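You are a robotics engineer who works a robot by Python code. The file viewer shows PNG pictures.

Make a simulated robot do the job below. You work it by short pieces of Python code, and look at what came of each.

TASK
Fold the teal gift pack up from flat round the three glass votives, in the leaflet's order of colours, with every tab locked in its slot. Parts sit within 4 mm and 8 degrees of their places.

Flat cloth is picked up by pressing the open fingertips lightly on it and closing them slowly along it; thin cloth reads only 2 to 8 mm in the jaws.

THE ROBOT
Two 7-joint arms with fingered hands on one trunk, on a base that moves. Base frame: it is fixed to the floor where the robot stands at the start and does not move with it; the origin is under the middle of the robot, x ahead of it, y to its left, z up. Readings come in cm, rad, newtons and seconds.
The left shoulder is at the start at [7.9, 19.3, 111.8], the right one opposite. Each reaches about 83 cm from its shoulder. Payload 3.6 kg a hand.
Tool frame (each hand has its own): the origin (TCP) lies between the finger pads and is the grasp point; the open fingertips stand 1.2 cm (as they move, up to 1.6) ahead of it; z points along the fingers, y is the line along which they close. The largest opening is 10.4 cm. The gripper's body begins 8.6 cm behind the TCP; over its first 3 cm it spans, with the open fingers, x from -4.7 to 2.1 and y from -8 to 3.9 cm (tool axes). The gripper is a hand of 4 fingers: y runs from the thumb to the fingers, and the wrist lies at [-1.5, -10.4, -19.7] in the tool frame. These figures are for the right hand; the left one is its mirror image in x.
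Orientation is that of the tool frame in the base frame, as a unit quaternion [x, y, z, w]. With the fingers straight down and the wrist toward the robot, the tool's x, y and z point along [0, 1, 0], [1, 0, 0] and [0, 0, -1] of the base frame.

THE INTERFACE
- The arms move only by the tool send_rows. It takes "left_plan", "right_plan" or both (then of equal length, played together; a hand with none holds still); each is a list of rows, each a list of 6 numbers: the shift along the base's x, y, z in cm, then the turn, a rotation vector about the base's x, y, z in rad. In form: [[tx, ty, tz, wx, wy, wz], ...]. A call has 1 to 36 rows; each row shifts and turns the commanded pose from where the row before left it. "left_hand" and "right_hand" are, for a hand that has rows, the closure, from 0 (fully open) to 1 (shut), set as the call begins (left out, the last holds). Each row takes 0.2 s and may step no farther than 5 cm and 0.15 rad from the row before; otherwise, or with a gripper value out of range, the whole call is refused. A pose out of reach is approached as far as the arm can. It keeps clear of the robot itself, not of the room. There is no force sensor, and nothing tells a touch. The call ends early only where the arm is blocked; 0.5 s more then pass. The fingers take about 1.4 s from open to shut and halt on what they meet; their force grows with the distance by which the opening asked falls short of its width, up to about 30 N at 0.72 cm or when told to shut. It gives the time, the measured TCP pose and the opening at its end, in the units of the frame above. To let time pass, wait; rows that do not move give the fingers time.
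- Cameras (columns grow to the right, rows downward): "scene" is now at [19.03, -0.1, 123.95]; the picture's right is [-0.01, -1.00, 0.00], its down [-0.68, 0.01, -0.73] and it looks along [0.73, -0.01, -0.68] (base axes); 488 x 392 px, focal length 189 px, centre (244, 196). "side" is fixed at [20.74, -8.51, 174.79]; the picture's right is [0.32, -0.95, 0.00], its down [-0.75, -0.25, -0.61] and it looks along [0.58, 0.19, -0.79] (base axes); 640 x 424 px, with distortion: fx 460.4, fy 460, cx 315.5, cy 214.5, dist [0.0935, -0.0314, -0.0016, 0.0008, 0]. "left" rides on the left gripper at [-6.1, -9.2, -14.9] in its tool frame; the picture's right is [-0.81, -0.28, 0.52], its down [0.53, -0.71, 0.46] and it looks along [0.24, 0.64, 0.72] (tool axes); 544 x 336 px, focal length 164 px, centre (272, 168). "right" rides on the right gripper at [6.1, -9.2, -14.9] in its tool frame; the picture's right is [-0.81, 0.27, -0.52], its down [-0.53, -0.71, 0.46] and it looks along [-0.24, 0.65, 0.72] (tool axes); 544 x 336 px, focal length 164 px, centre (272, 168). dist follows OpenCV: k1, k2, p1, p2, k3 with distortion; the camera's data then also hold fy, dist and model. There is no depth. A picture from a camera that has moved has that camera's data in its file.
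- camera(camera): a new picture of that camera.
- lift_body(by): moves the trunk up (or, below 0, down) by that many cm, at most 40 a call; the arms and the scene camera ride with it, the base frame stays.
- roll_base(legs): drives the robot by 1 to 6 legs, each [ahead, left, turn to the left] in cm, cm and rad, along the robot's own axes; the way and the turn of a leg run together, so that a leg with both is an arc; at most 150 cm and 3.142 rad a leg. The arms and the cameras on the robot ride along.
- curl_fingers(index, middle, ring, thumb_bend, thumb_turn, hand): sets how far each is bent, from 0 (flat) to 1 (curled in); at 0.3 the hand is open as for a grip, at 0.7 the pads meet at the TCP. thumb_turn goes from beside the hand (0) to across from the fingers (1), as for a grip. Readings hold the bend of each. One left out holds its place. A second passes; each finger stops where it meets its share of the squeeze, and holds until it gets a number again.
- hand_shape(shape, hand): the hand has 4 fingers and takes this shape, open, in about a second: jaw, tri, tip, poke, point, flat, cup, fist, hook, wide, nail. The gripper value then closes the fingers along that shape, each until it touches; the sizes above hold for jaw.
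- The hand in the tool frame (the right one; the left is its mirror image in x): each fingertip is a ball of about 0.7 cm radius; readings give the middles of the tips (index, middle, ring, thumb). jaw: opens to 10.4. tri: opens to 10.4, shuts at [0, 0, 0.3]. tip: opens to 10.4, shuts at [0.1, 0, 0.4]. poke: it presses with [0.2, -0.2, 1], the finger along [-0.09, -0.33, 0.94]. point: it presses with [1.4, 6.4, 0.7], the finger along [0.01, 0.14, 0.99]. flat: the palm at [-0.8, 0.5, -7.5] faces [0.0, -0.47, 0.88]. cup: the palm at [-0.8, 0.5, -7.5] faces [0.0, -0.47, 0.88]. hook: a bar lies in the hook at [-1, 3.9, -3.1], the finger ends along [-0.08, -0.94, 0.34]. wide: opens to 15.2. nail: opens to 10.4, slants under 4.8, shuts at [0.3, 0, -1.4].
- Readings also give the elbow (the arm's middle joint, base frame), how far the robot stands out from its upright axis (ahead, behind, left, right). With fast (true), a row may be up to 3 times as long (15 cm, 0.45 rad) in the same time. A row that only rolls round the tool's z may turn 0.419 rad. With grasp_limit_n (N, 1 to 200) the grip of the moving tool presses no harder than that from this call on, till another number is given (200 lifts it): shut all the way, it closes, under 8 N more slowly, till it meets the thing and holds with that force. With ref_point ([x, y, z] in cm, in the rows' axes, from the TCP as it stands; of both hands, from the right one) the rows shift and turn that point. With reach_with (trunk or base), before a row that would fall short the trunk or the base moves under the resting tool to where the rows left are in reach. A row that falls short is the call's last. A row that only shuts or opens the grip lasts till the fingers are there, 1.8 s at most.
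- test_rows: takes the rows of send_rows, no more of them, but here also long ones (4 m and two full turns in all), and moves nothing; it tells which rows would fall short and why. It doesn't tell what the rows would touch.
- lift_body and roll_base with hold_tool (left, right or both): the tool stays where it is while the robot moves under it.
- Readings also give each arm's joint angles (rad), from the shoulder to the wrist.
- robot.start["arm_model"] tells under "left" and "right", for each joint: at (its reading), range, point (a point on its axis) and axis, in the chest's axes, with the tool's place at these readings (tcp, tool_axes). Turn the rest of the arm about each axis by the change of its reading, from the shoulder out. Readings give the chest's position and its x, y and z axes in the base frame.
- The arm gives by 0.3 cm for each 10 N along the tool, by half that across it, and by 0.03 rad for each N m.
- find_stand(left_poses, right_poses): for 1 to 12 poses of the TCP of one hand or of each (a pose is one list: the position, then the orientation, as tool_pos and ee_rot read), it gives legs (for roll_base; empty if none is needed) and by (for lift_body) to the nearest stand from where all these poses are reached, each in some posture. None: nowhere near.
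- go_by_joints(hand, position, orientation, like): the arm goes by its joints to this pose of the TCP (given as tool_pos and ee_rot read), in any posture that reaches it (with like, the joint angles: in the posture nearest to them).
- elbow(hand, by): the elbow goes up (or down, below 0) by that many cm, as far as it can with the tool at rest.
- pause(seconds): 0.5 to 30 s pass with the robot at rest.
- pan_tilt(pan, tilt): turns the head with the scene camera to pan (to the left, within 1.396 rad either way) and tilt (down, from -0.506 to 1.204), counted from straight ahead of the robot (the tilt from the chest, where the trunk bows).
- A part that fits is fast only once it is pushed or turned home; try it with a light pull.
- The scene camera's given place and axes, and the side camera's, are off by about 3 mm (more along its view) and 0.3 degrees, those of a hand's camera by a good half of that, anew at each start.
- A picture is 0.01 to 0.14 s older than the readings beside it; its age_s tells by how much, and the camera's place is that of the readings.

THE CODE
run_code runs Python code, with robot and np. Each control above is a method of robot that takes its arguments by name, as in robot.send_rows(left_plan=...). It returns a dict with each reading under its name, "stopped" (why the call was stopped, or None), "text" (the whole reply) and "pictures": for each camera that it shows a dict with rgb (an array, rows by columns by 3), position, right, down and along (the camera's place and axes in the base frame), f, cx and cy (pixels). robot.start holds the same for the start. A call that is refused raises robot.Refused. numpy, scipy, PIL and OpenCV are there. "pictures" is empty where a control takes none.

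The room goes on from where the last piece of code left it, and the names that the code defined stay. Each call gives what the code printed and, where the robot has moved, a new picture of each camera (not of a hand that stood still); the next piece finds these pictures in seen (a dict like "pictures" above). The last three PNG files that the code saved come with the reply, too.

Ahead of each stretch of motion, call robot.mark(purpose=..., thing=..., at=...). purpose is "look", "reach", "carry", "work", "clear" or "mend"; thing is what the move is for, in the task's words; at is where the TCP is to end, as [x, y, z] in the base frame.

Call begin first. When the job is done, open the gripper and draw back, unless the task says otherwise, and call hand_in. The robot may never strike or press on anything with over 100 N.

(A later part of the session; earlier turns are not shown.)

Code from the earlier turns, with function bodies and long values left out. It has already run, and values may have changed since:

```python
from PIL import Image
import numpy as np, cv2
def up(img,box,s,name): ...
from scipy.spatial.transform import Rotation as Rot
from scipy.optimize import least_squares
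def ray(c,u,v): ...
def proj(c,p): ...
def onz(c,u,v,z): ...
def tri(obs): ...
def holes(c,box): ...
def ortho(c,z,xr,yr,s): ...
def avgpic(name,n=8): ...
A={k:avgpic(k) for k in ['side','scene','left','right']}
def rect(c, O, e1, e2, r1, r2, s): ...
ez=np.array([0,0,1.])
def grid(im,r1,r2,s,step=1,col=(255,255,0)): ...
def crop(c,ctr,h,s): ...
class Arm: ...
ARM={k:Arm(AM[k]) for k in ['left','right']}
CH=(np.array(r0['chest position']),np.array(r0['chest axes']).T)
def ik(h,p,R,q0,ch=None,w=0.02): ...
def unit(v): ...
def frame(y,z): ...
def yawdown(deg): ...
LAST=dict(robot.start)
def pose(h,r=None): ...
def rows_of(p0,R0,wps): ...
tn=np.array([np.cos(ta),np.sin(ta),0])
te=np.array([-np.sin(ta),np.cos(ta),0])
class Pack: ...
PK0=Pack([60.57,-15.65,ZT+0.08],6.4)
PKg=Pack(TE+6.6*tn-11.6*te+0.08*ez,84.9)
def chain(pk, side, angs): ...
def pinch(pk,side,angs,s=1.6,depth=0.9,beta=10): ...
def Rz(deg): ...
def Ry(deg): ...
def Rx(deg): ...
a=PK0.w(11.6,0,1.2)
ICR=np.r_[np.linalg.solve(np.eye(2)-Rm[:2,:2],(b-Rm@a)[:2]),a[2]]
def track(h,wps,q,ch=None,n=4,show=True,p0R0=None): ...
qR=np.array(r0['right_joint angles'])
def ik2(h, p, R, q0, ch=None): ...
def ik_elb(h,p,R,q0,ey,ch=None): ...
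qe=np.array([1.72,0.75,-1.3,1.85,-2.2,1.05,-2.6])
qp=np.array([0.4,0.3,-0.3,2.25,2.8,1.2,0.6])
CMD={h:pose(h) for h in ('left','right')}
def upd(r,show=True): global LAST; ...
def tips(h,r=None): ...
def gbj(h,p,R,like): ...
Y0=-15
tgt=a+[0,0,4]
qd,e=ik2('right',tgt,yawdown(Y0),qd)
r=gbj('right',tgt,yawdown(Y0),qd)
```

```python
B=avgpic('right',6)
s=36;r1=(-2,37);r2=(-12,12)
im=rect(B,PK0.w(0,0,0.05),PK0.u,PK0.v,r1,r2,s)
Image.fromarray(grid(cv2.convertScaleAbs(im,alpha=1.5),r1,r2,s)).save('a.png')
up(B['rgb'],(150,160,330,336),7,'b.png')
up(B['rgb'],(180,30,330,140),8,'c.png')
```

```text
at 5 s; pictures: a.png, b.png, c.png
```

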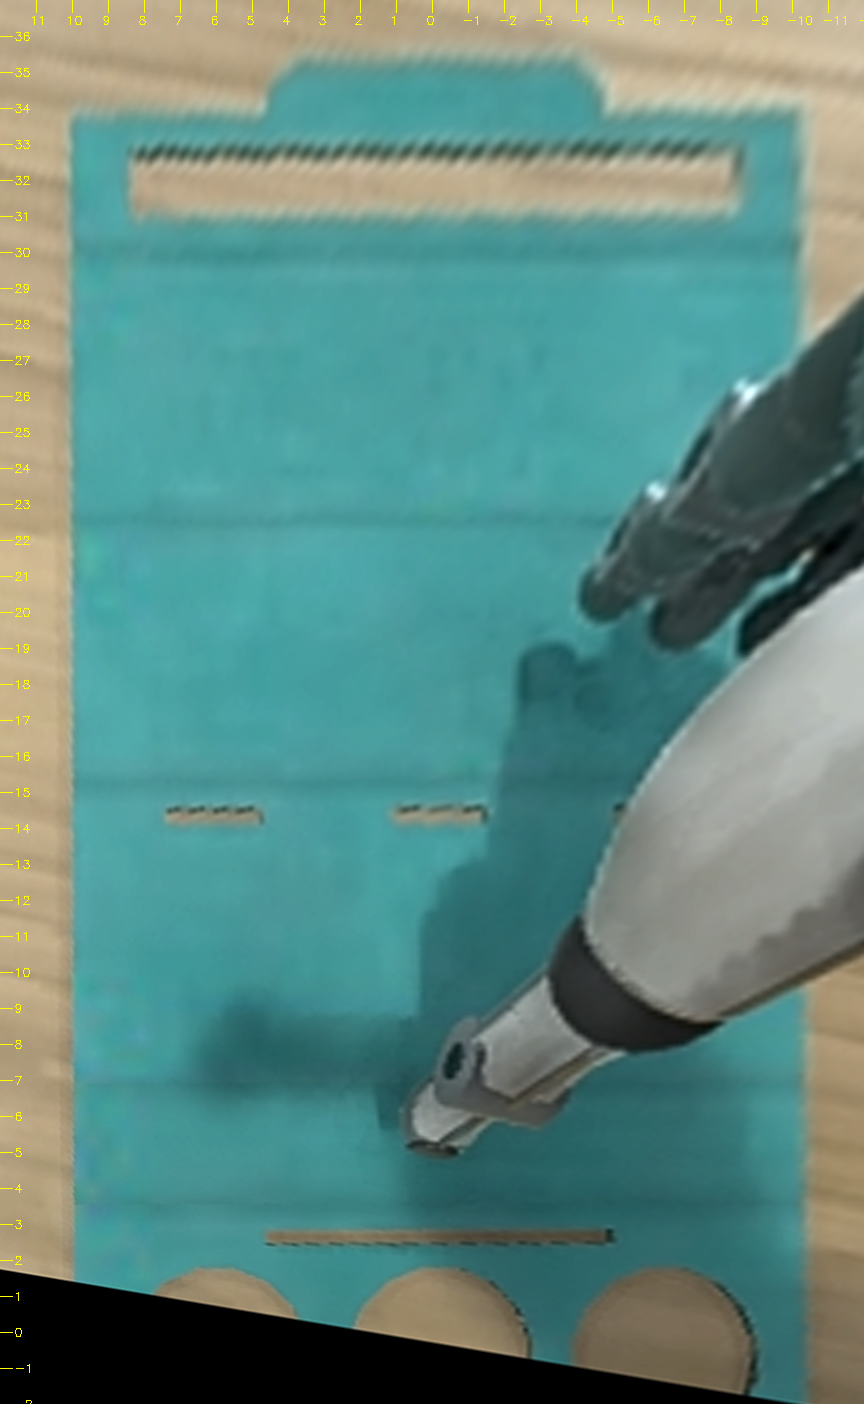

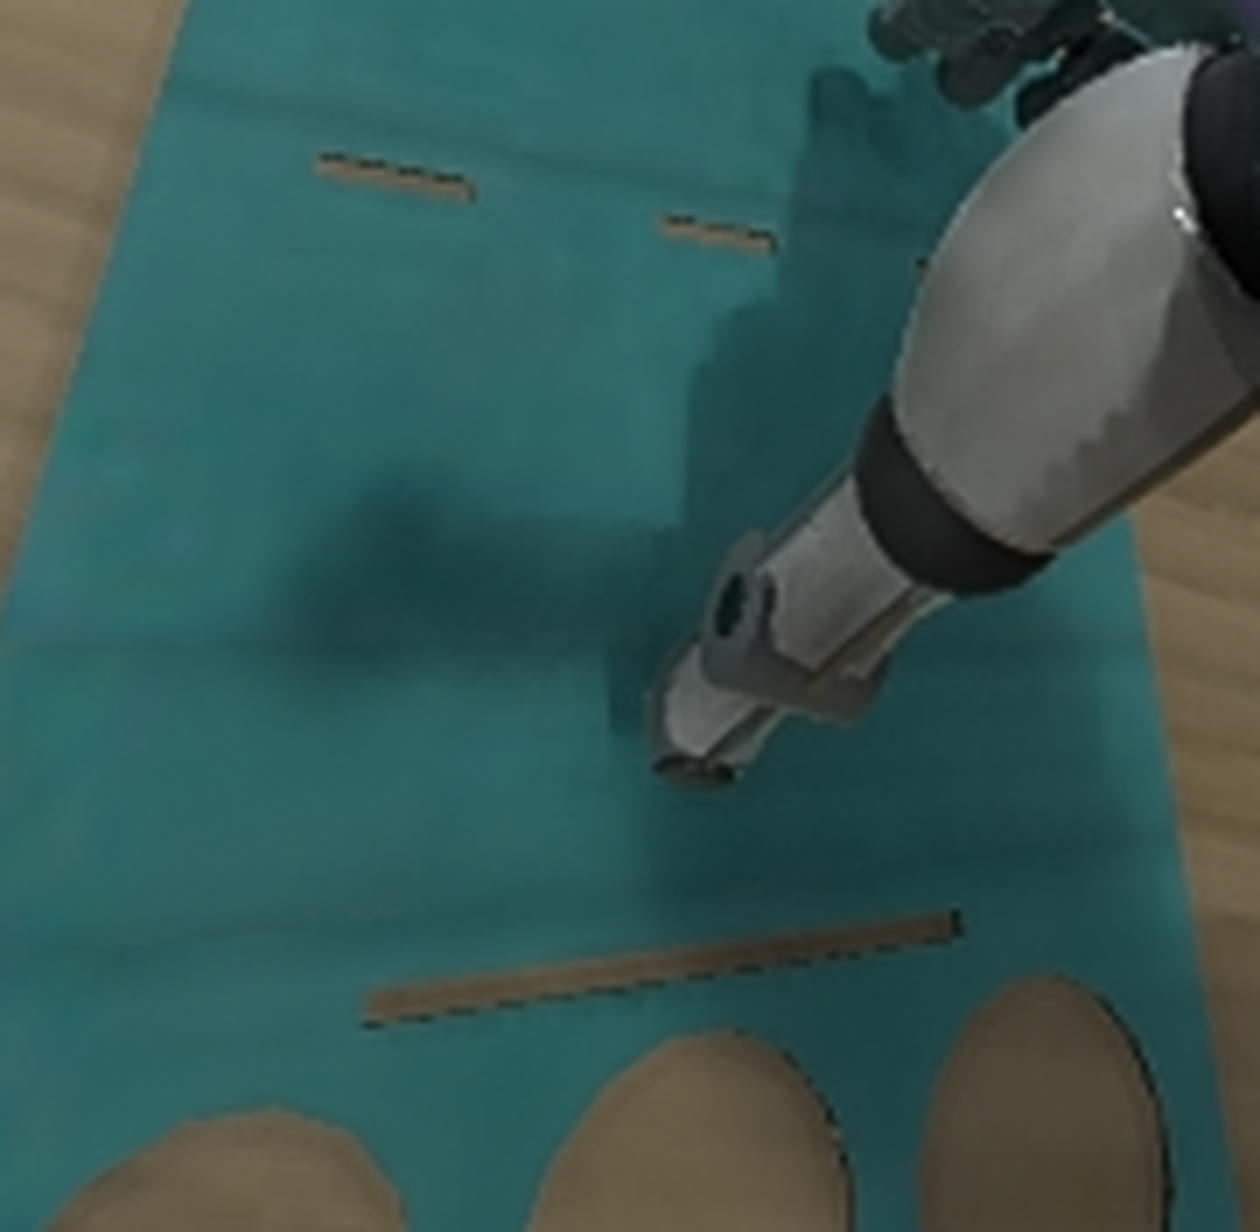

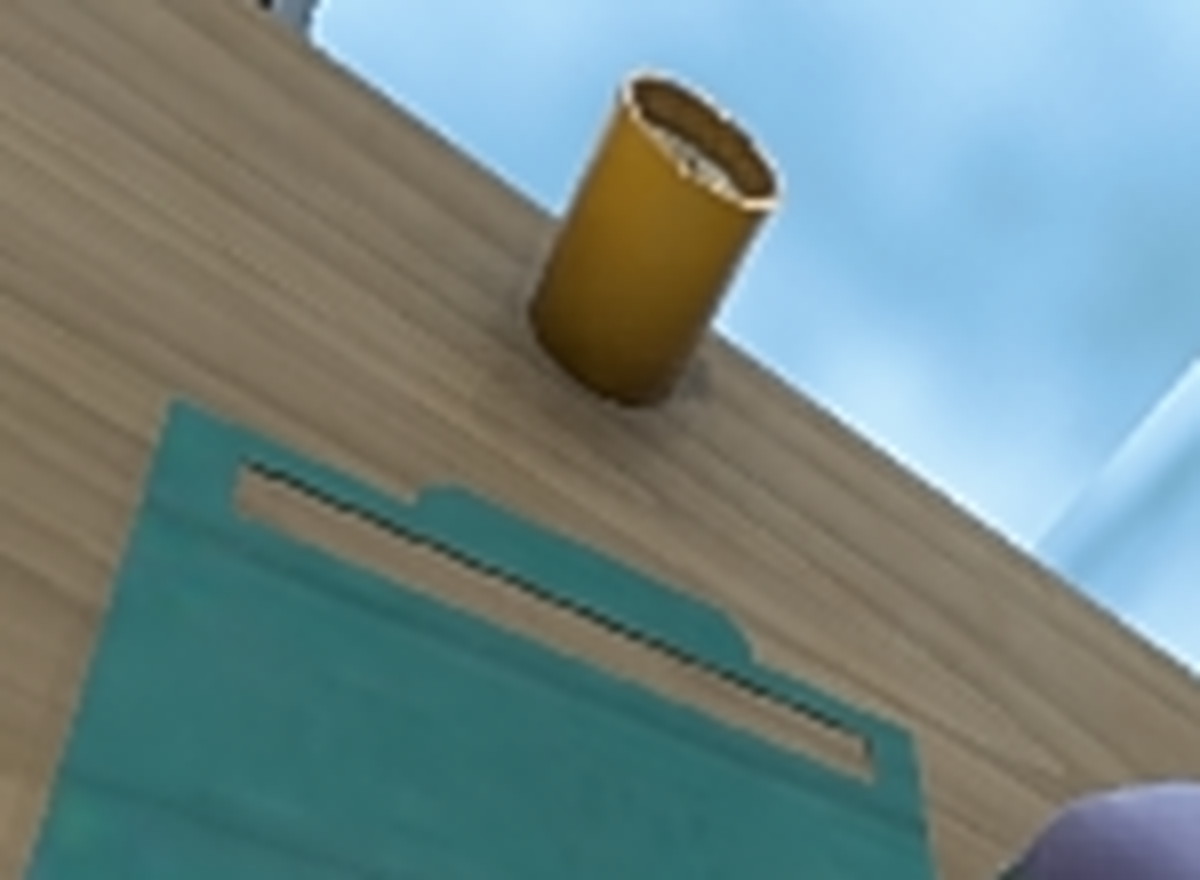

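```python
from scipy.interpolate import CubicSpline
from scipy.spatial.transform import RotationSpline
def ease(n):
    t=np.arange(1,n+1)/n
    return t*t*(3-2*t) if n>2 else t
def path(h,wps,n=None,vmax=3.6,wmax=0.125,start=None):
    # smooth path through waypoints, eased at both ends
    p0,R0=start or CMD[h]
    ps=[p0]+[np.array(w[0],float) for w in wps];Rs=[R0]+[w[1] for w in wps]
    d=[max(np.linalg.norm(ps[i+1]-ps[i])/vmax,Rot.from_matrix(Rs[i+1]@Rs[i].T).magnitude()/wmax,1e-3) for i in range(len(wps))]
    T=np.r_[0,np.cumsum(d)]
    from scipy.interpolate import PchipInterpolator
    from scipy.spatial.transform import Slerp
    fp=PchipInterpolator(T,np.array(ps));fr=Slerp(T,Rot.from_matrix(np.array(Rs)))
    if n is None: n=max(1,int(np.ceil(T[-1]*1.15))+1)
    while True:
        w=np.ones(n)
        if n>=4: w[0]=0.5;w[-1]=0.4;w[-2]=0.8
        ts=np.minimum(np.cumsum(w)/w.sum()*T[-1],T[-1])
        out=[(fp(t),fr(t).as_matrix()) for t in ts]
        rw=np.array(rows_of(p0,R0,out))
        if np.linalg.norm(rw[:,:3],axis=1).max()<4.9 and np.linalg.norm(rw[:,3:],axis=1).max()<0.148: return out
        n+=1
def send(left=None,right=None,lh=None,rh=None,show=True,**kw):
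    pl={'left':left,'right':right};pl={h:list(w) for h,w in pl.items() if w is not None}
    n=max(len(w) for w in pl.values())
    for h in pl: pl[h]+= [pl[h][-1]]*(n-len(pl[h]))
    for i in range(0,n,36):
        args=dict(kw)
        for h in pl: args[h+'_plan']=rows_of(*CMD[h],pl[h][i:i+36])
        if lh is not None: args['left_hand']=lh
        if rh is not None: args['right_hand']=rh
        r=robot.send_rows(**args)
        for h in pl: CMD[h]=(np.array(pl[h][i:i+36][-1][0]),pl[h][i:i+36][-1][1])
        upd(r,show and i+36>=n)
        if r.get('stopped'): break
    return r
p,R=CMD['right']
r=send(right=[(np.r_[p[:2],z],R) for z in (85.4,84.2,83.4,83.0,82.85)])
print(r['text']);print(tips('right'))
```

```text
left [ 53.8   26.29 110.74] err [-0.22  0.07 -0.08] [0. 0. 0.] w 10.37 q [1.824, 0.77, -0.452, 1.836, 1.004, -2.009, 0.565]
right [ 72.15 -14.25  83.3 ] err [0.05 0.11 0.45] [-0.001 -0.011  0.001] w 10.32 q [1.775, 0.363, -1.196, 1.061, 0.639, -1.213, 0.974]
t: 5.8
left_tool_pos: [53.8, 26.29, 110.74]
left_ee_rot: [0.707, 0.707, 0.0, 0.0]
left_gripper_width: 10.37
left_shape: jaw
left_bend: [0.3, 0.3, 0.3, 0.3, 0.97]
left_fingertips: [[-0.59, 5.76, 0.38], [1.12, 5.89, 0.36], [2.81, 6.03, 0.1], [0.03, -5.88, 0.15]]
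left_joint angles: [1.824, 0.77, -0.452, 1.836, 1.004, -2.009, 0.565]
left_elbow: [31.19, 40.11, 107.48]
right_tool_pos: [72.15, -14.25, 83.3]
right_ee_rot: [0.793, 0.609, 0.004, 0.004]
right_gripper_width: 10.32
right_shape: jaw
right_bend: [0.3, 0.31, 0.3, 0.3, 0.97]
right_fingertips: [[0.61, 5.81, 0.27], [-1.15, 5.92, 0.39], [-2.81, 5.91, 0.02], [-0.06, -5.96, 0.34]]
right_joint angles: [1.775, 0.363, -1.196, 1.061, 0.639, -1.213, 0.974]
right_elbow: [36.47, -27.85, 102.73]
right joints allow a turn about the tool's z of: [0.698, -1.047]
trunk travel left (down, up): [-35.0, 18.6]
robot x, y, heading: [-0.2, -0.01, 0.003]
stands out: [79.4, 27.3, 47.9, 35.5]
chest position: [6.16, 0.02, 112.84]
chest axes: [[0.8523, -0.0001, -0.5231], [0.0, 1.0, -0.0001], [0.5231, 0.0001, 0.8523]]
head pan, tilt: [-0.012, 0.752]
[[ 77.923 -15.16   83.096]
 [ 77.577 -16.889  82.975]
 [ 77.135 -18.49   83.342]
 [ 66.381 -12.771  82.893]]
at 6 s; pictures: scene, right, side
```

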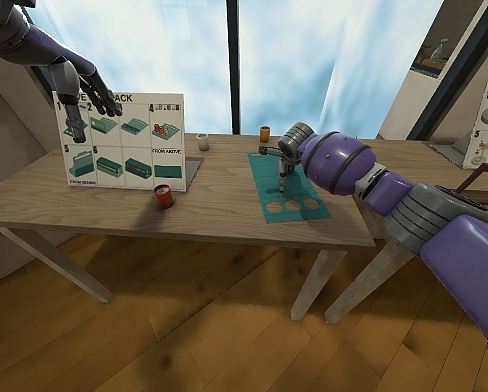

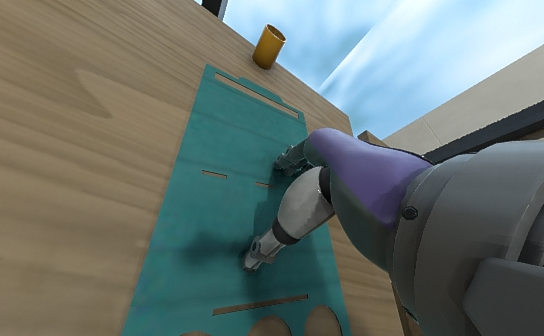

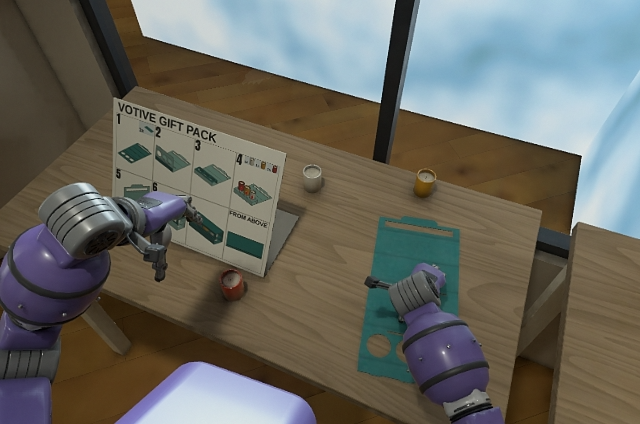

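```python
C=avgpic('right',6)
def blobs(c,pk,z,r1,r2,s=20,amin=0.5):
    im=rect(c,pk.w(0,0,0)*[1,1,0]+[0,0,z],pk.u,pk.v,r1,r2,s).astype(float)
    t=(im[...,1]-im[...,0])/(im[...,1]+im[...,0]+8)
    teal=(t>0.13)
    n,lab,st,ce=cv2.connectedComponentsWithStats((~teal).astype(np.uint8))
    out=[]
    for i in range(1,n):
        x,y,w_,h_,ar=st[i]
        if ar/s/s>amin and ar/s/s<45 and x>0 and y>0 and x+w_<im.shape[1] and y+h_<im.shape[0]:
            out.append((round(r1[1]-ce[i][1]/s,2),round(r2[1]-ce[i][0]/s,2),round(h_/s,2),round(w_/s,2)))
    return out
def half(c):
    c=dict(c);c['cx']=c['cx']-0.5;c['cy']=c['cy']-0.5;return c
for nm,c in (('side',A['side']),('scene',A['scene']),('left',A['left']),('right0',A['right']),('B',B),('C',C)):
    print(nm,[tuple(float(x) for x in b_) for b_ in blobs(half(c),PK0,82.15,(-8,38),(-12,12),amin=0.3)])
s=30;r1=(-2,37);r2=(-12,12)
Image.fromarray(np.hstack([grid(cv2.convertScaleAbs(rect(half(c),np.r_[PK0.O[:2],82.15],PK0.u,PK0.v,r1,r2,s),alpha=1.5),r1,r2,s) for c in (B,C)])).save('a.png')
```

```text
side [(31.46, 0.46, 2.05, 16.55), (3.22, 0.22, 0.5, 8.85), (-0.07, -5.62, 5.05, 5.0), (-0.11, 6.36, 5.0, 5.05), (-0.08, 0.38, 5.05, 5.0)]
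scene [(-1.09, 0.09, 5.45, 5.0), (-1.07, -5.87, 5.15, 5.1), (-1.14, 6.02, 5.05, 5.0)]
left [(14.52, 0.55, 0.7, 2.2), (14.45, 6.51, 0.7, 2.6), (14.47, -5.38, 0.65, 2.1), (3.24, 0.56, 0.65, 9.0), (-0.07, 6.49, 5.2, 5.1), (-0.05, 0.51, 5.15, 5.15)]
right0 [(2.61, 0.69, 0.5, 1.35), (-0.6, -0.28, 5.35, 5.05), (-0.62, 5.72, 5.1, 5.1), (-0.59, -6.27, 5.05, 5.15)]
B [(30.85, 0.06, 2.0, 16.55), (24.64, -9.31, 1.85, 1.0), (24.85, -8.01, 1.5, 1.3), (21.26, -7.57, 5.1, 5.5), (20.62, -4.83, 1.55, 0.95), (13.95, 6.13, 0.45, 2.6), (13.96, 0.1, 0.5, 2.4), (2.72, 0.18, 0.45, 9.2)]
C [(30.83, -0.06, 2.0, 16.5), (21.81, -5.34, 1.0, 1.0), (19.88, -4.32, 1.5, 1.15), (18.95, -5.88, 1.15, 1.3), (13.94, 0.0, 0.45, 2.6), (13.92, 5.97, 0.4, 2.55), (2.67, -0.12, 0.45, 9.2)]
at 6 s; pictures: a.png
```

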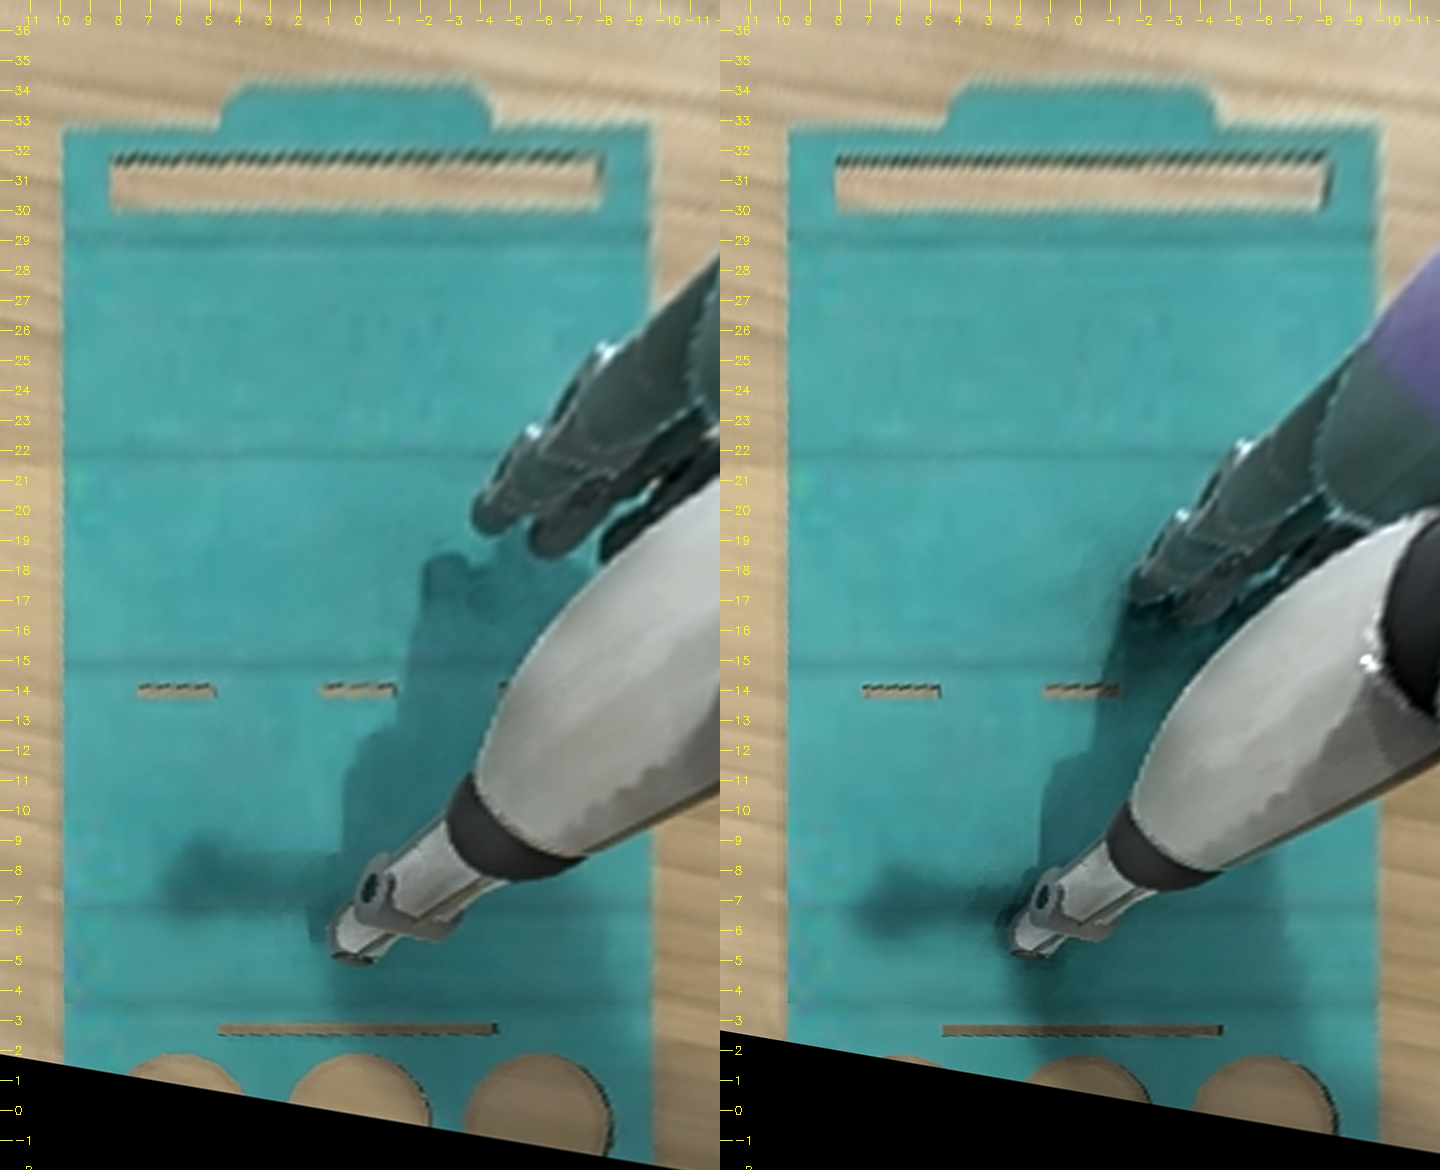

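```python
ZC=82.15; ZT=82.0; ZM=82.07
PK=Pack(np.r_[PK0.w(-0.62,0)[:2],ZM],6.4)
TE=np.array([47.65,-8,ZT])
HW=9.8
PKg=Pack(np.r_[(TE+(HW-3.2)*tn-11.45*te+0.6*te)[:2],ZM],84.9)
p,R=CMD['right'];p=np.r_[p[:2],83.0]
pe=PKg.w(*PK.loc(p));Rm=Rz(78.5)
ICR=np.r_[np.linalg.solve(np.eye(2)-Rm[:2,:2],(pe-Rm@p)[:2]),83.0];print(pe,ICR)
for c_ in ((33.35,9.8),(34.85,4),(34.85,-4),(33.35,-9.8)):
    q_=PK.w(*c_);tr=np.array([ICR+Rz(t)@(q_-ICR) for t in np.linspace(0,78.5,40)]);print(c_,tr[:,1].max(),tr[tr[:,0]>66][:,1].max(),tr[:,0].max())
n=20
w=[(ICR+Rz(78.5*t)@(p-ICR),Rz(78.5*t)@R) for t in ease(n)]
print(robot.test_rows(right_plan=rows_of(*CMD['right'],w))['text'][:200])
robot.mark(purpose='carry',thing='teal gift pack',at=pe.tolist())
r=send(right=w)
```

```text
[54.346 -7.222 83.   ] [ 58.855 -21.653  83.   ]
(33.35, 9.8) 16.746915073436252 15.996696137402406 92.00362845850432
(34.85, 4) 16.232268448278997 15.364386792320378 94.14080014404192
(34.85, -4) 14.962706023074187 14.139592312816053 95.03255160169252
(33.35, -9.8) 12.953057503132666 12.68128386438627 94.1884195297483
every row is in reach
right fingertips at the last pose, as now bent (base frame): [[56.4, -1.8, 82.7], [58.0, -2.4, 82.6], [59.6, -3.1, 83.0], [51.7, -12.5, 82.8]]
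left [ 53.85  26.27 110.73] err [-0.17  0.05 -0.09] [0. 0. 0.] w 10.37 q [1.826, 0.77, -0.452, 1.834, 1.004, -2.009, 0.565]
right [54.37 -7.18 83.16] err [0.02 0.04 0.16] [ 0.008 -0.008 -0.006] w 10.39 q [1.663, 0.733, -1.216, 1.702, 1.386, -1.004, -0.246]
at 10 s; pictures: scene, right, side
```

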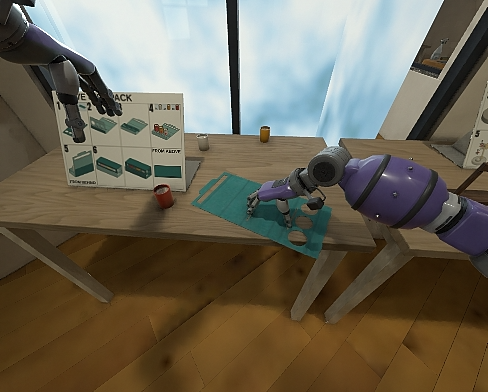

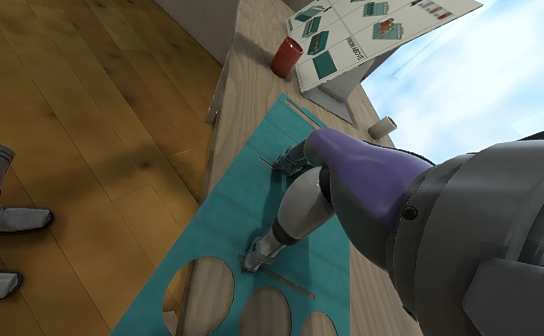

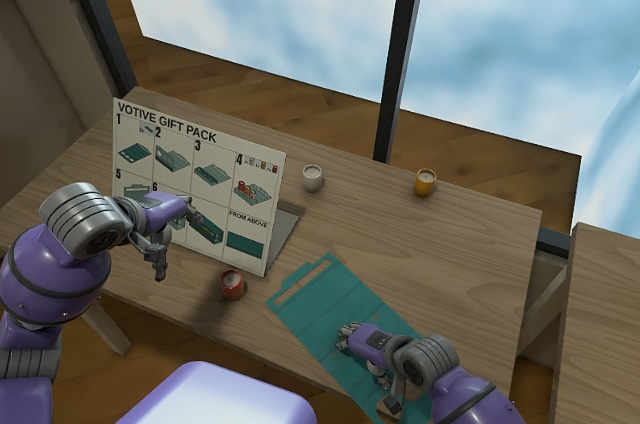

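```python
U=dict(C1=7.4,C2=4.15,C3=-3.07,E3=-6.1,T3=-6.35,C4=15.5,C5=22.5,C6=29.7,E6=33.35,T6=34.85,SL=14.56,DS=3.3)
def to3(pk,u,v,ad=(0,0,0),al=(0,0,0),off=0.0):
    # blank coordinates -> world; ad: C1,C2,C3 angles; al: C4,C5,C6; off along the inner normal
    if U['C1']<=u<=U['C4']: return pk.w(u,v,off)
    side,hs,an=(-1,[U['C1'],U['C2'],U['C3']],ad) if u<U['C1'] else (1,[U['C4'],U['C5'],U['C6']],al)
    p=np.array([hs[0],0.]);ph=0
    for i in range(3):
        ph+=np.radians(an[i]);d=np.array([side*np.cos(ph),np.sin(ph)])
        if i<2 and side*(u-hs[i+1])>0: p=p+abs(hs[i+1]-hs[i])*d
        else: p=p+abs(u-hs[i])*d;break
    p=p+off*np.array([-side*np.sin(ph),np.cos(ph)])
    return pk.w(p[0],v,p[1])
def polys():
    L=[];us=[U[k] for k in ('E3','C3','C2','C1','C4','C5','C6','E6')]
    for sg in (1,-1): L.append([(u,sg*HW) for u in us])
    e=[(U['E3'],HW)]
    for c in (6,0,-6): e+=[(U['E3'],c+1.2),(U['T3'],c+1.0),(U['T3'],c-1.0),(U['E3'],c-1.2)]
    L.append(e+[(U['E3'],-HW)])
    L.append([(U['E6'],HW),(U['E6'],4.5),(34.2,4.3),(U['T6'],3.6),(U['T6'],-3.6),(34.2,-4.3),(U['E6'],-4.5),(U['E6'],-HW)])
    for c in (6,0,-6):
        L.append([(2.52*np.cos(t),c+2.52*np.sin(t)) for t in np.linspace(0,2*np.pi,25)])
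        L.append([(U['SL']+a_*0.22,c+b_*1.3) for a_,b_ in ((1,1),(1,-1),(-1,-1),(-1,1),(1,1))])
    L.append([(U['DS']+a_*0.22,b_*4.6) for a_,b_ in ((1,1),(1,-1),(-1,-1),(-1,1),(1,1))])
    L.append([(31.46+a_*0.97,b_*8.27) for a_,b_ in ((1,1),(1,-1),(-1,-1),(-1,1),(1,1))])
    cr=[[(U[k],HW),(U[k],-HW)] for k in ('C1','C2','C3','C4','C5','C6')]
    return L,cr
def overlay(c,pk,box,s,ad=(0,0,0),al=(0,0,0),off=0.08,pts=(),alpha=1.3,draw=True):
    x0,y0,x1,y1=box
    im=cv2.convertScaleAbs(cv2.resize(c['rgb'][y0:y1,x0:x1],None,fx=s,fy=s,interpolation=cv2.INTER_CUBIC),alpha=alpha)
    L,cr=polys()
    def px(P_): return ((proj(half(c),P_)+0.5-[x0,y0])*s-0.5)
    if draw:
      for ls,col in ((L,(255,255,0)),(cr,(255,120,0))):
        for l in ls:
            P_=np.array([to3(pk,u,v,ad,al,off) for u,v in l])
            P_=np.vstack([np.linspace(P_[i],P_[i+1],8) for i in range(len(P_)-1)])
            ok=((P_-c['position'])@c['along'])>1
            q=px(P_[ok])
            if len(q)>1: cv2.polylines(im,[np.round(np.clip(q,-2e4,2e4)*16).astype(np.int32)],False,col,1,cv2.LINE_AA,4)
    for P_ in pts:
        q=px(np.array(P_));cv2.drawMarker(im,(int(round(q[0])),int(round(q[1]))),(255,0,255),cv2.MARKER_CROSS,10,1)
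    return im
def save(im,n): Image.fromarray(im).save(n)
def tealmap(c):
    im=c['rgb'].astype(np.float32);return (im[...,1]-im[...,0])/(im[...,1]+im[...,0]+8)
def edgepts(step=0.5):
    L,_=polys();out=[]
    for li,l in enumerate(L):
        l=np.array(l,float)
        for i in range(len(l)-1):
            d=l[i+1]-l[i];n_=np.linalg.norm(d)
            if n_<0.5: continue
            for t in (np.arange(max(1,int(n_/step)))+0.5)/max(1,int(n_/step)): out.append((l[i]+t*d,d/n_))
    return out
EP=edgepts()
def fit(cams,pk,ad=(0,0,0),al=(0,0,0),free=('x','y','a'),rng=(6,4,2.5,2),urange=(-9,40),off=0.06,verbose=True):
    from scipy.ndimage import map_coordinates
    names=['x','y','z','a','d1','d2','d3','l1','l2','l3']
    x=dict(zip(names,[*pk.O,pk.ang,*ad,*al]))
    def unpack(x): return Pack([x['x'],x['y'],x['z']],x['a']),(x['d1'],x['d2'],x['d3']),(x['l1'],x['l2'],x['l3'])
    ep=[e for e in EP if urange[0]<=e[0][0]<=urange[1]]
    def P3(x,eps,dd=0):
        k,a1,a2=unpack(x);return np.array([to3(k,*(e[0]+dd*e[1]),a1,a2,off) for e in eps])
    TM=[tealmap(c) for c in cams]
    for rg in rng:
        data=[]
        Pa,Pb=P3(x,ep),P3(x,ep,0.05)
        for c,tm in zip(cams,TM):
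            hc=half(c);q=proj(hc,Pa);t=proj(hc,Pb)-q;t/=np.linalg.norm(t,axis=1)[:,None]+1e-9;nn=np.stack([-t[:,1],t[:,0]],1)
            ss=np.arange(-rg,rg+0.01,0.25);idx=[];tg=[]
            wood=(c['rgb'][...,0].astype(float)-c['rgb'][...,2])/(c['rgb'][...,0].astype(float)+c['rgb'][...,2]+8)
            for i in range(len(q)):
                if (Pa[i]-c['position'])@c['along']<2 or not(rg+1<q[i,0]<tm.shape[1]-rg-2 and rg+1<q[i,1]<tm.shape[0]-rg-2): continue
                pp=q[i]+ss[:,None]*nn[i];pr=map_coordinates(tm,[pp[:,1],pp[:,0]],order=1)
                if pr.max()<0.2 or pr.min()>-0.03: continue
                mid=(pr.max()+pr.min())/2;cr=np.nonzero((pr[:-1]-mid)*(pr[1:]-mid)<0)[0]
                if len(cr)==0: continue
                sx=ss[cr]+0.25*(mid-pr[cr])/(pr[cr+1]-pr[cr]);sx=sx[np.argmin(abs(sx))]
                idx.append(i);tg.append(q[i]+sx*nn[i])
            data.append((hc,np.array(idx,int),np.array(tg).reshape(-1,2),nn[idx]))
        def f(v):
            Pv=P3({**x,**dict(zip(free,v))},ep)
            return np.concatenate([((proj(hc,Pv[idx])-tg)*nn).sum(1) for hc,idx,tg,nn in data])
        r=least_squares(f,[x[k] for k in free],loss='soft_l1',f_scale=0.4,x_scale=1.0,diff_step=1e-4)
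        x.update(zip(free,r.x))
    if verbose: print({k:round(float(x[k]),2) for k in free},'n',[len(d[1]) for d in data],'med',np.median(abs(r.fun)).round(2))
    return unpack(x)
S={k:avgpic(k,4) for k in ('side','scene','right')}
# first guess from the far corners in the side picture
c1=onz(S['side'],265,302,ZC);c2=onz(S['side'],331,253,ZC);d=unit(c1-c2);ang=np.degrees(np.arctan2(d[1],d[0]))-90
k=Pack([0,0,ZM],ang);k=Pack(np.r_[((c1+c2)/2-33.35*k.u)[:2],ZM],ang);print(k.O,ang)
for nm in ('side','scene','right'):
    k1,_,_=fit([S[nm]],k,rng=(8,5,3,2,2))
PK=k1
save(overlay(S['right'],PK,(100,60,400,336),4,pts=tips('right')),'a.png')
print([PK.loc(t).round(1) for t in tips('right')])
```

```text
[ 52.721 -16.905  82.07 ] 59.10896974700049
{'x': 53.5, 'y': -17.04, 'a': 60.55} n [238] med 0.16
{'x': 52.69, 'y': -17.44, 'a': 60.6} n [266] med 0.4
{'x': 53.53, 'y': -17.57, 'a': 60.39} n [157] med 0.09
[array([15.2,  5.3,  0.9]), array([15.4,  3.5,  0.8]), array([15.5,  1.9,  1.1]), array([3.4, 4.1, 1. ])]
at 10 s; pictures: a.png
```

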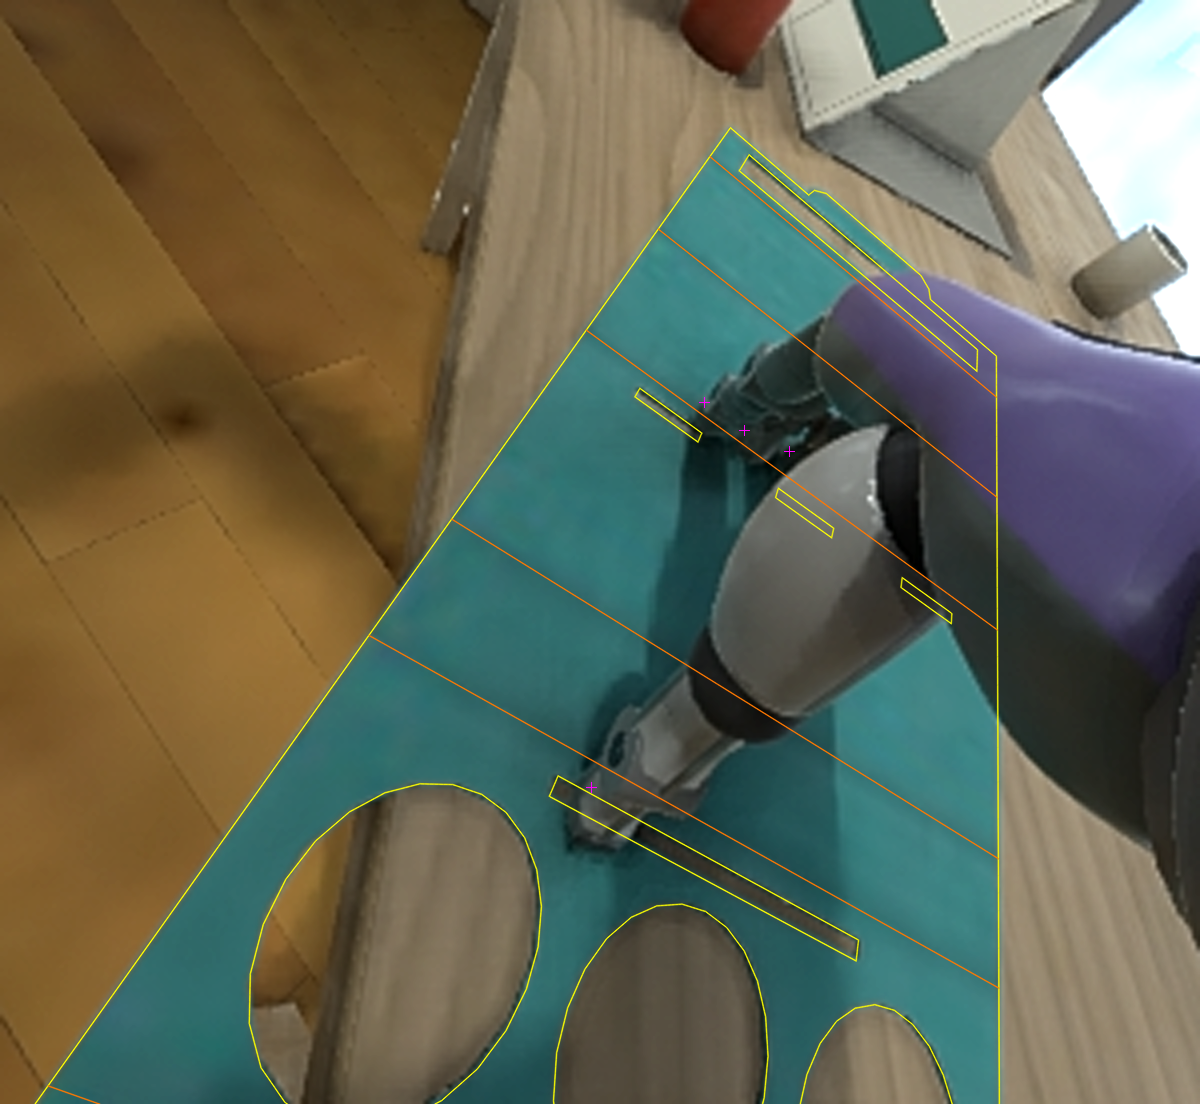

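```python
CH=(np.array(LAST['chest position']),np.array(LAST['chest axes']).T)
def chain(side,angs):
    u0,L=(U['C1'],(U['C1']-U['C2'],U['C2']-U['C3'])) if side<0 else (U['C4'],(U['C5']-U['C4'],U['C6']-U['C5']))
    p=np.array([u0,0.]);ph=0
    for a_,l in zip(angs[:2],L):
        ph+=np.radians(a_);p=p+l*np.array([side*np.cos(ph),np.sin(ph)])
    ph+=np.radians(angs[2])
    return p,np.array([side*np.cos(ph),np.sin(ph)]),np.array([side*np.sin(ph),-np.cos(ph)])
def pinch(pk,side,angs,s=1.4,depth=0.9,beta=15):
    p,d,o=chain(side,angs);q=p+s*d
    D=d[0]*pk.u+d[1]*ez;Oo=o[0]*pk.u+o[1]*ez;b=np.radians(beta)
    return pk.w(q[0],HW-depth,q[1]),frame(Oo,-pk.v*np.cos(b)+D*np.sin(b))
for be in (10,15):
  for k in (PK,Pack(PK.O,70),Pack(PK.O+[0,-1,0],77),PKg):
    p,R=pinch(k,-1,(0,0,0),beta=be)
    for back in (0,4):
        print(be,k.ang,back,p.round(1),[ik_elb('right',p-back*R[:,2],R,np.array([0.3,0.3,-0.3,2.3,2.8,1.2,0.6]),ey)[0].round(2) for ey in (24,31)])
# table edge from the right camera
im=rect(half(S['right']),TE,tn,te,(-6,6),(-20,45),20)
save(grid(cv2.convertScaleAbs(im,alpha=1.6),(-6,6),(-20,45),20,step=2),'a.png')
```

```text
10 60.38816733932577 0 [ 43.6 -17.1  82.1] [array([ 0.64,  0.22, -0.8 ,  2.18,  2.39,  1.89,  1.18]), array([ 1.07,  0.47, -1.24,  2.18,  2.84,  2.15,  1.67])]
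10 60.38816733932577 4 [ 43.6 -17.1  82.1] [array([ 0.67,  0.23, -0.96,  2.2 ,  2.36,  2.02,  1.27]), array([ 1.31,  0.46, -1.57,  2.23,  3.1 ,  2.28,  2.02])]
10 70 0 [ 43.6 -18.7  82.1] [array([ 0.43,  0.21, -0.6 ,  2.3 ,  2.41,  1.62,  0.95]), array([ 0.67,  0.46, -0.86,  2.3 ,  2.59,  1.84,  1.24])]
10 70 4 [ 43.6 -18.7  82.1] [array([ 0.38,  0.21, -0.73,  2.35,  2.31,  1.68,  1.01]), array([ 0.7 ,  0.46, -1.04,  2.35,  2.53,  1.96,  1.33])]
10 77 0 [ 43.9 -20.9  82.1] [array([ 0.29,  0.19, -0.41,  2.38,  2.54,  1.42,  0.76]), array([ 0.44,  0.44, -0.6 ,  2.38,  2.61,  1.58,  1.01])]
10 77 4 [ 43.9 -20.9  82.1] [array([ 0.19,  0.2 , -0.51,  2.45,  2.42,  1.42,  0.81]), array([ 0.37,  0.45, -0.7 ,  2.45,  2.5 ,  1.63,  1.06])]
10 84.9 0 [ 44.  -23.1  82.1] [array([ 0.19,  0.17, -0.2 ,  2.44,  2.77,  1.24,  0.52]), array([ 0.26,  0.42, -0.34,  2.44,  2.77,  1.34,  0.79])]
10 84.9 4 [ 44.  -23.1  82.1] [array([ 0.05,  0.18, -0.26,  2.52,  2.68,  1.2 ,  0.57]), array([ 0.13,  0.42, -0.4 ,  2.52,  2.66,  1.33,  0.83])]
15 60.38816733932577 0 [ 43.6 -17.1  82.1] [array([ 0.73,  0.22, -0.85,  2.12,  2.42,  2.  ,  1.27]), array([ 1.37,  0.48, -1.52,  2.12,  3.2 ,  2.24,  2.05])]
15 60.38816733932577 4 [ 43.6 -17.1  82.1] [array([ 0.8 ,  0.23, -1.04,  2.13,  2.44,  2.15,  1.4 ]), array([ 1.35,  0.44, -1.57,  2.19,  3.19,  2.3 ,  2.11])]
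15 70 0 [ 43.6 -18.7  82.1] [array([ 0.51,  0.21, -0.66,  2.26,  2.39,  1.73,  1.04]), array([ 0.79,  0.46, -0.96,  2.26,  2.63,  1.96,  1.37])]
15 70 4 [ 43.6 -18.7  82.1] [array([ 0.49,  0.22, -0.8 ,  2.29,  2.3 ,  1.81,  1.1 ]), array([ 0.9 ,  0.47, -1.19,  2.29,  2.65,  2.12,  1.52])]
15 77 0 [ 43.9 -20.9  82.1] [array([ 0.36,  0.2 , -0.48,  2.35,  2.47,  1.51,  0.85]), array([ 0.53,  0.44, -0.69,  2.35,  2.59,  1.7 ,  1.11])]
15 77 4 [ 43.9 -20.9  82.1] [array([ 0.28,  0.2 , -0.59,  2.4 ,  2.36,  1.55,  0.91]), array([ 0.5 ,  0.45, -0.82,  2.4 ,  2.49,  1.78,  1.17])]
15 84.9 0 [ 44.  -23.1  82.1] [array([ 0.23,  0.18, -0.28,  2.42,  2.66,  1.31,  0.64]), array([ 0.33,  0.42, -0.43,  2.42,  2.69,  1.44,  0.89])]
15 84.9 4 [ 44.  -23.1  82.1] [array([ 0.11,  0.18, -0.35,  2.49,  2.55,  1.3 ,  0.69]), array([ 0.23,  0.43, -0.51,  2.49,  2.57,  1.46,  0.94])]
at 10 s; pictures: a.png
```

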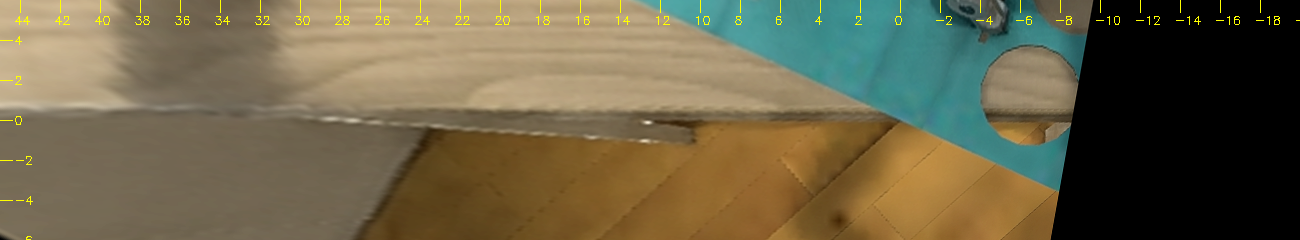

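```python
p,R=CMD['right'];I2=np.array([57.6,-19.1,0])
w=[]
for t in ease(9):
    q=I2+Rz(24*t)@(p-I2);q[2]=82.88;w.append((q,Rz(24*t)@R))
print(robot.test_rows(right_plan=rows_of(*CMD['right'],w))['text'][:200])
robot.mark(purpose='carry',thing='teal gift pack',at=w[-1][0].tolist())
r=send(right=w)
S={k:avgpic(k,3) for k in ('side','right')}
k=Pack(I2+Rz(18)@(PK.O-I2),PK.ang+18)
k1,_,_=fit([S['side']],k,rng=(14,10,8,5,3,2,2))
PK,_,_=fit([S['right']],Pack(k1.O+[0,-0.5,0],k1.ang),rng=(8,5,3,2,2))
save(overlay(S['right'],PK,(100,60,400,336),4,pts=tips('right')),'a.png')
print([PK.loc(t).round(1) for t in tips('right')])
```

```text
every row is in reach
right fingertips at the last pose, as now bent (base frame): [[49.5, -3.7, 82.6], [51.2, -3.7, 82.5], [52.9, -3.7, 82.9], [49.5, -15.6, 82.7]]
left [ 53.84  26.29 110.74] err [-0.18  0.07 -0.08] [0. 0. 0.] w 10.37 q [1.829, 0.77, -0.452, 1.834, 1.004, -2.011, 0.565]
right [49.92 -9.43 83.08] err [0.12 0.14 0.2 ] [ 0.012 -0.01  -0.004] w 10.4 q [1.648, 0.799, -1.197, 1.714, 1.686, -1.129, -0.77]
{'x': 53.33, 'y': -18.81, 'a': 85.55} n [213] med 0.1
{'x': 53.42, 'y': -19.3, 'a': 85.64} n [148] med 0.27
[array([15.4,  5. ,  0.8]), array([15.5,  3.2,  0.7]), array([15.6,  1.6,  1.1]), array([3.6, 4. , 0.9])]
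at 12 s; pictures: scene, right, side, a.png
```

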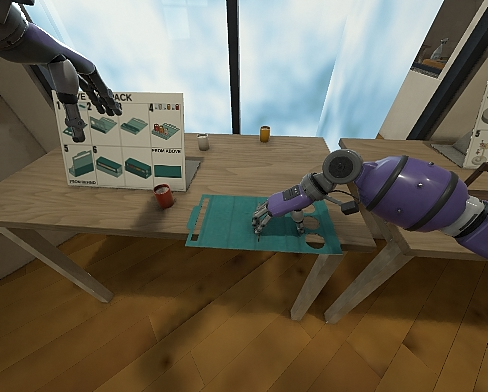

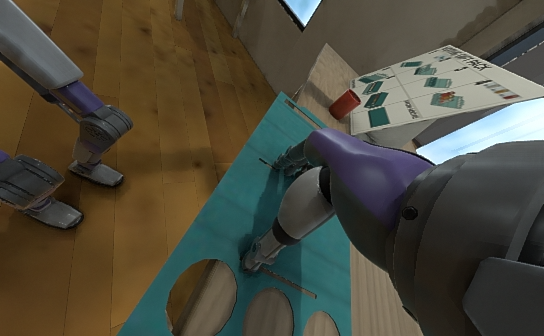

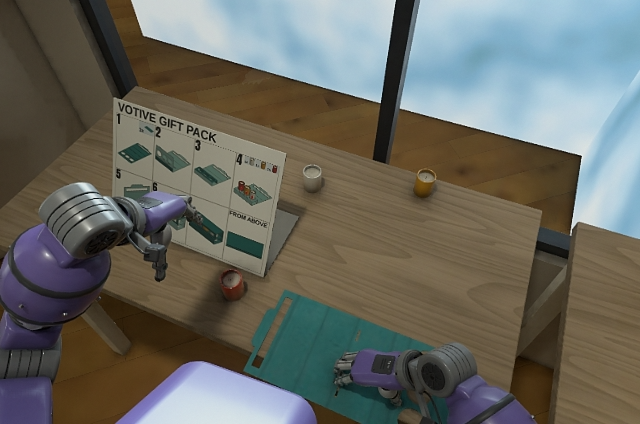

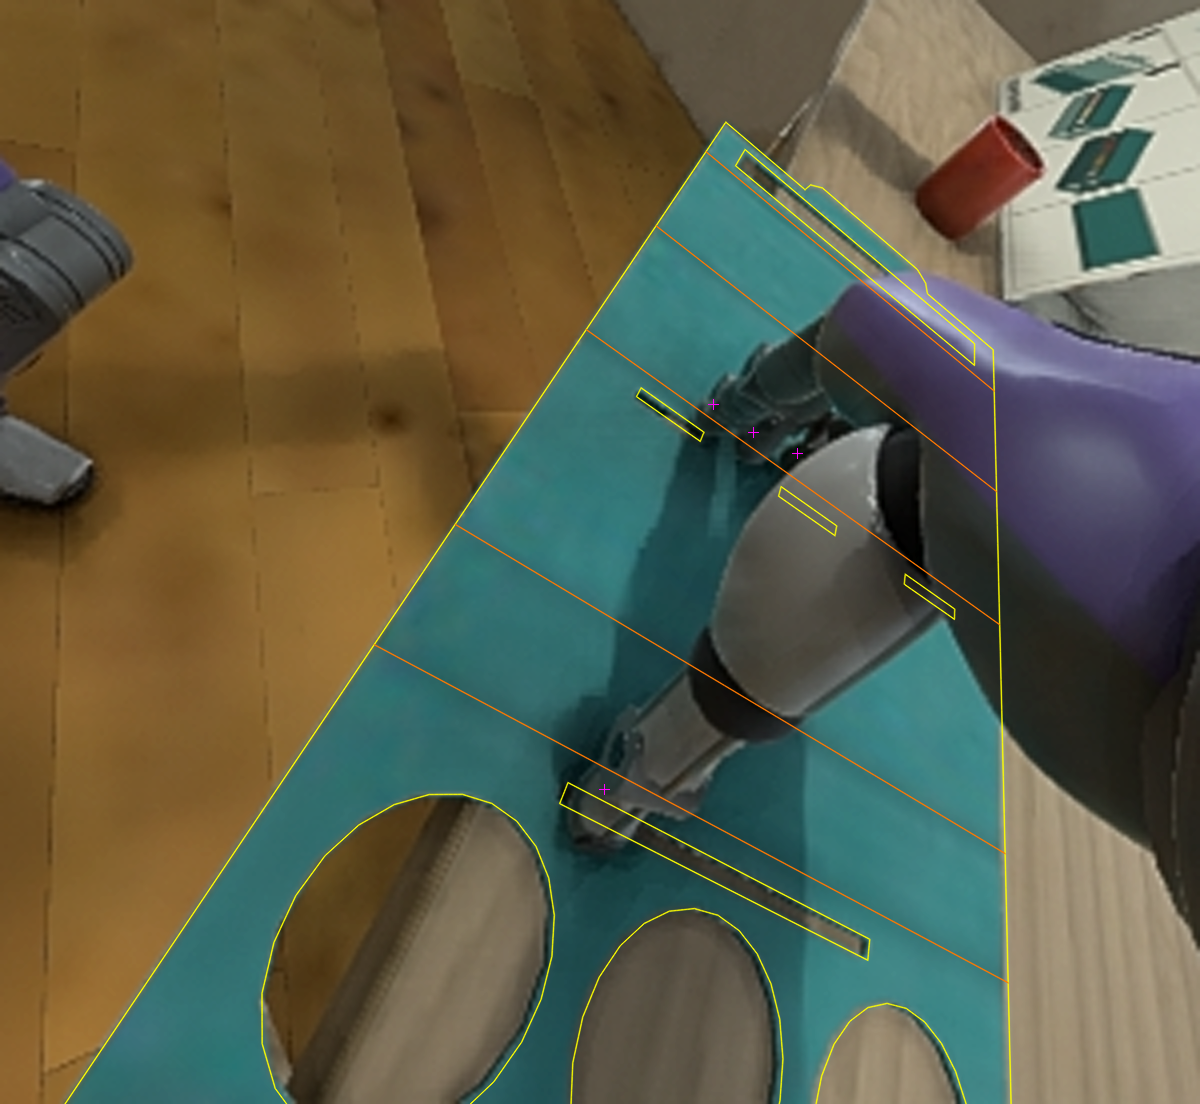

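```python
PK=Pack([53.35,-19.3,ZM],85.55)
SL_,DP,BE=1.4,0.8,15
pp,RR=pinch(PK,-1,(0,0,0),SL_,DP,BE)
pre=pp-2.8*RR[:,2]
qpre,e=ik_elb('right',pre,RR,np.array([0.3,0.3,-0.3,2.3,2.8,1.2,0.6]),30);print(pre,qpre,e)
p,R=CMD['right']
qn=np.array(LAST['right_joint angles'])
up1=np.array([42,-20,93.]);R1=R
q1=track('right',[(p+[0,0,4],R),(up1,R1)],qn)[-1][0]
T=np.array([[0.6,5.9,0.3],[-2.8,6,0],[0,-6,0.2],[0,0,0],[6.1,-9.2,-14.9]])
for s_ in np.linspace(0,1,9):
    p_,R_,pts=ARM['right'].fk(q1+(qpre-q1)*s_);p_=CH[0]+CH[1]@p_;R_=CH[1]@R_;print(*(p_+T@R_.T).round(0))
hl=PK.w(19.3,-2,0);hl[2]=83.0
track('left',[(hl+[0,3,8],yawdown(-80)),(hl,yawdown(-90))],np.array(LAST['left_joint angles']))
print(robot.test_rows(left_plan=rows_of(*CMD['left'],[(hl+[0,3,8],yawdown(-80)),(hl,yawdown(-90))]))['text'])
```

```text
[ 41.39  -22.126  82.07 ] [ 0.227  0.391 -0.442  2.476  2.616  1.416  0.871] 9.107623709699439e-14
   [49.8 -9.6 86.9] [ 1.72  0.8  -1.18  1.73  1.72 -1.2  -0.72] 0.0 elbow [ 30. -40. 103.]
   [ 42. -20.  93.] [ 1.71  1.22 -1.05  2.02  1.96 -1.28 -0.8 ] 0.0 elbow [ 20. -48. 108.]
[ 42. -14.  93.] [ 45. -14.  93.] [ 42. -26.  93.] [ 42. -20.  93.] [ 36. -29. 108.]
[42. -4. 96.] [46. -5. 95.] [ 40. -15.  92.] [42. -9. 94.] [ 35. -22. 106.]
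[ 43.   3. 101.] [46.  2. 99.] [38. -6. 94.] [41. -2. 97.] [ 34. -17. 105.]
[ 46.   4. 105.] [ 48.   4. 103.] [37.  0. 99.] [ 42.   2. 102.] [ 34. -14. 106.]
[ 50.   2. 107.] [ 51.   2. 104.] [ 39.   2. 104.] [ 45.   1. 105.] [ 35. -14. 106.]
[ 54.  -4. 105.] [ 54.  -3. 102.] [ 43.  -1. 106.] [ 48.  -3. 105.] [ 35. -16. 104.]
[ 55. -12.  97.] [55. -9. 95.] [ 46.  -8. 104.] [ 51. -10. 100.] [ 35. -19. 101.]
[ 51. -18.  87.] [ 51. -15.  86.] [ 47. -15.  97.] [ 49. -17.  92.] [ 31. -22.  96.]
[ 41. -23.  76.] [ 42. -19.  76.] [ 42. -22.  88.] [ 41. -22.  82.] [ 25. -23.  91.]
   [56.8  2.8 91. ] [ 1.58  0.33 -0.67  1.44  1.28 -1.57 -0.62] 0.0 elbow [35. 28. 98.]
   [56.8 -0.2 83. ] [ 1.51  0.24 -0.74  1.25  1.28 -1.49 -0.89] 0.0 elbow [34. 25. 96.]
every row is in reach
left fingertips at the last pose, as now bent (base frame): [[56.2, -5.9, 82.6], [57.9, -6.0, 82.5], [59.6, -6.1, 82.9], [56.8, 5.8, 82.7]]
at 12 s; pictures: scene, side
```

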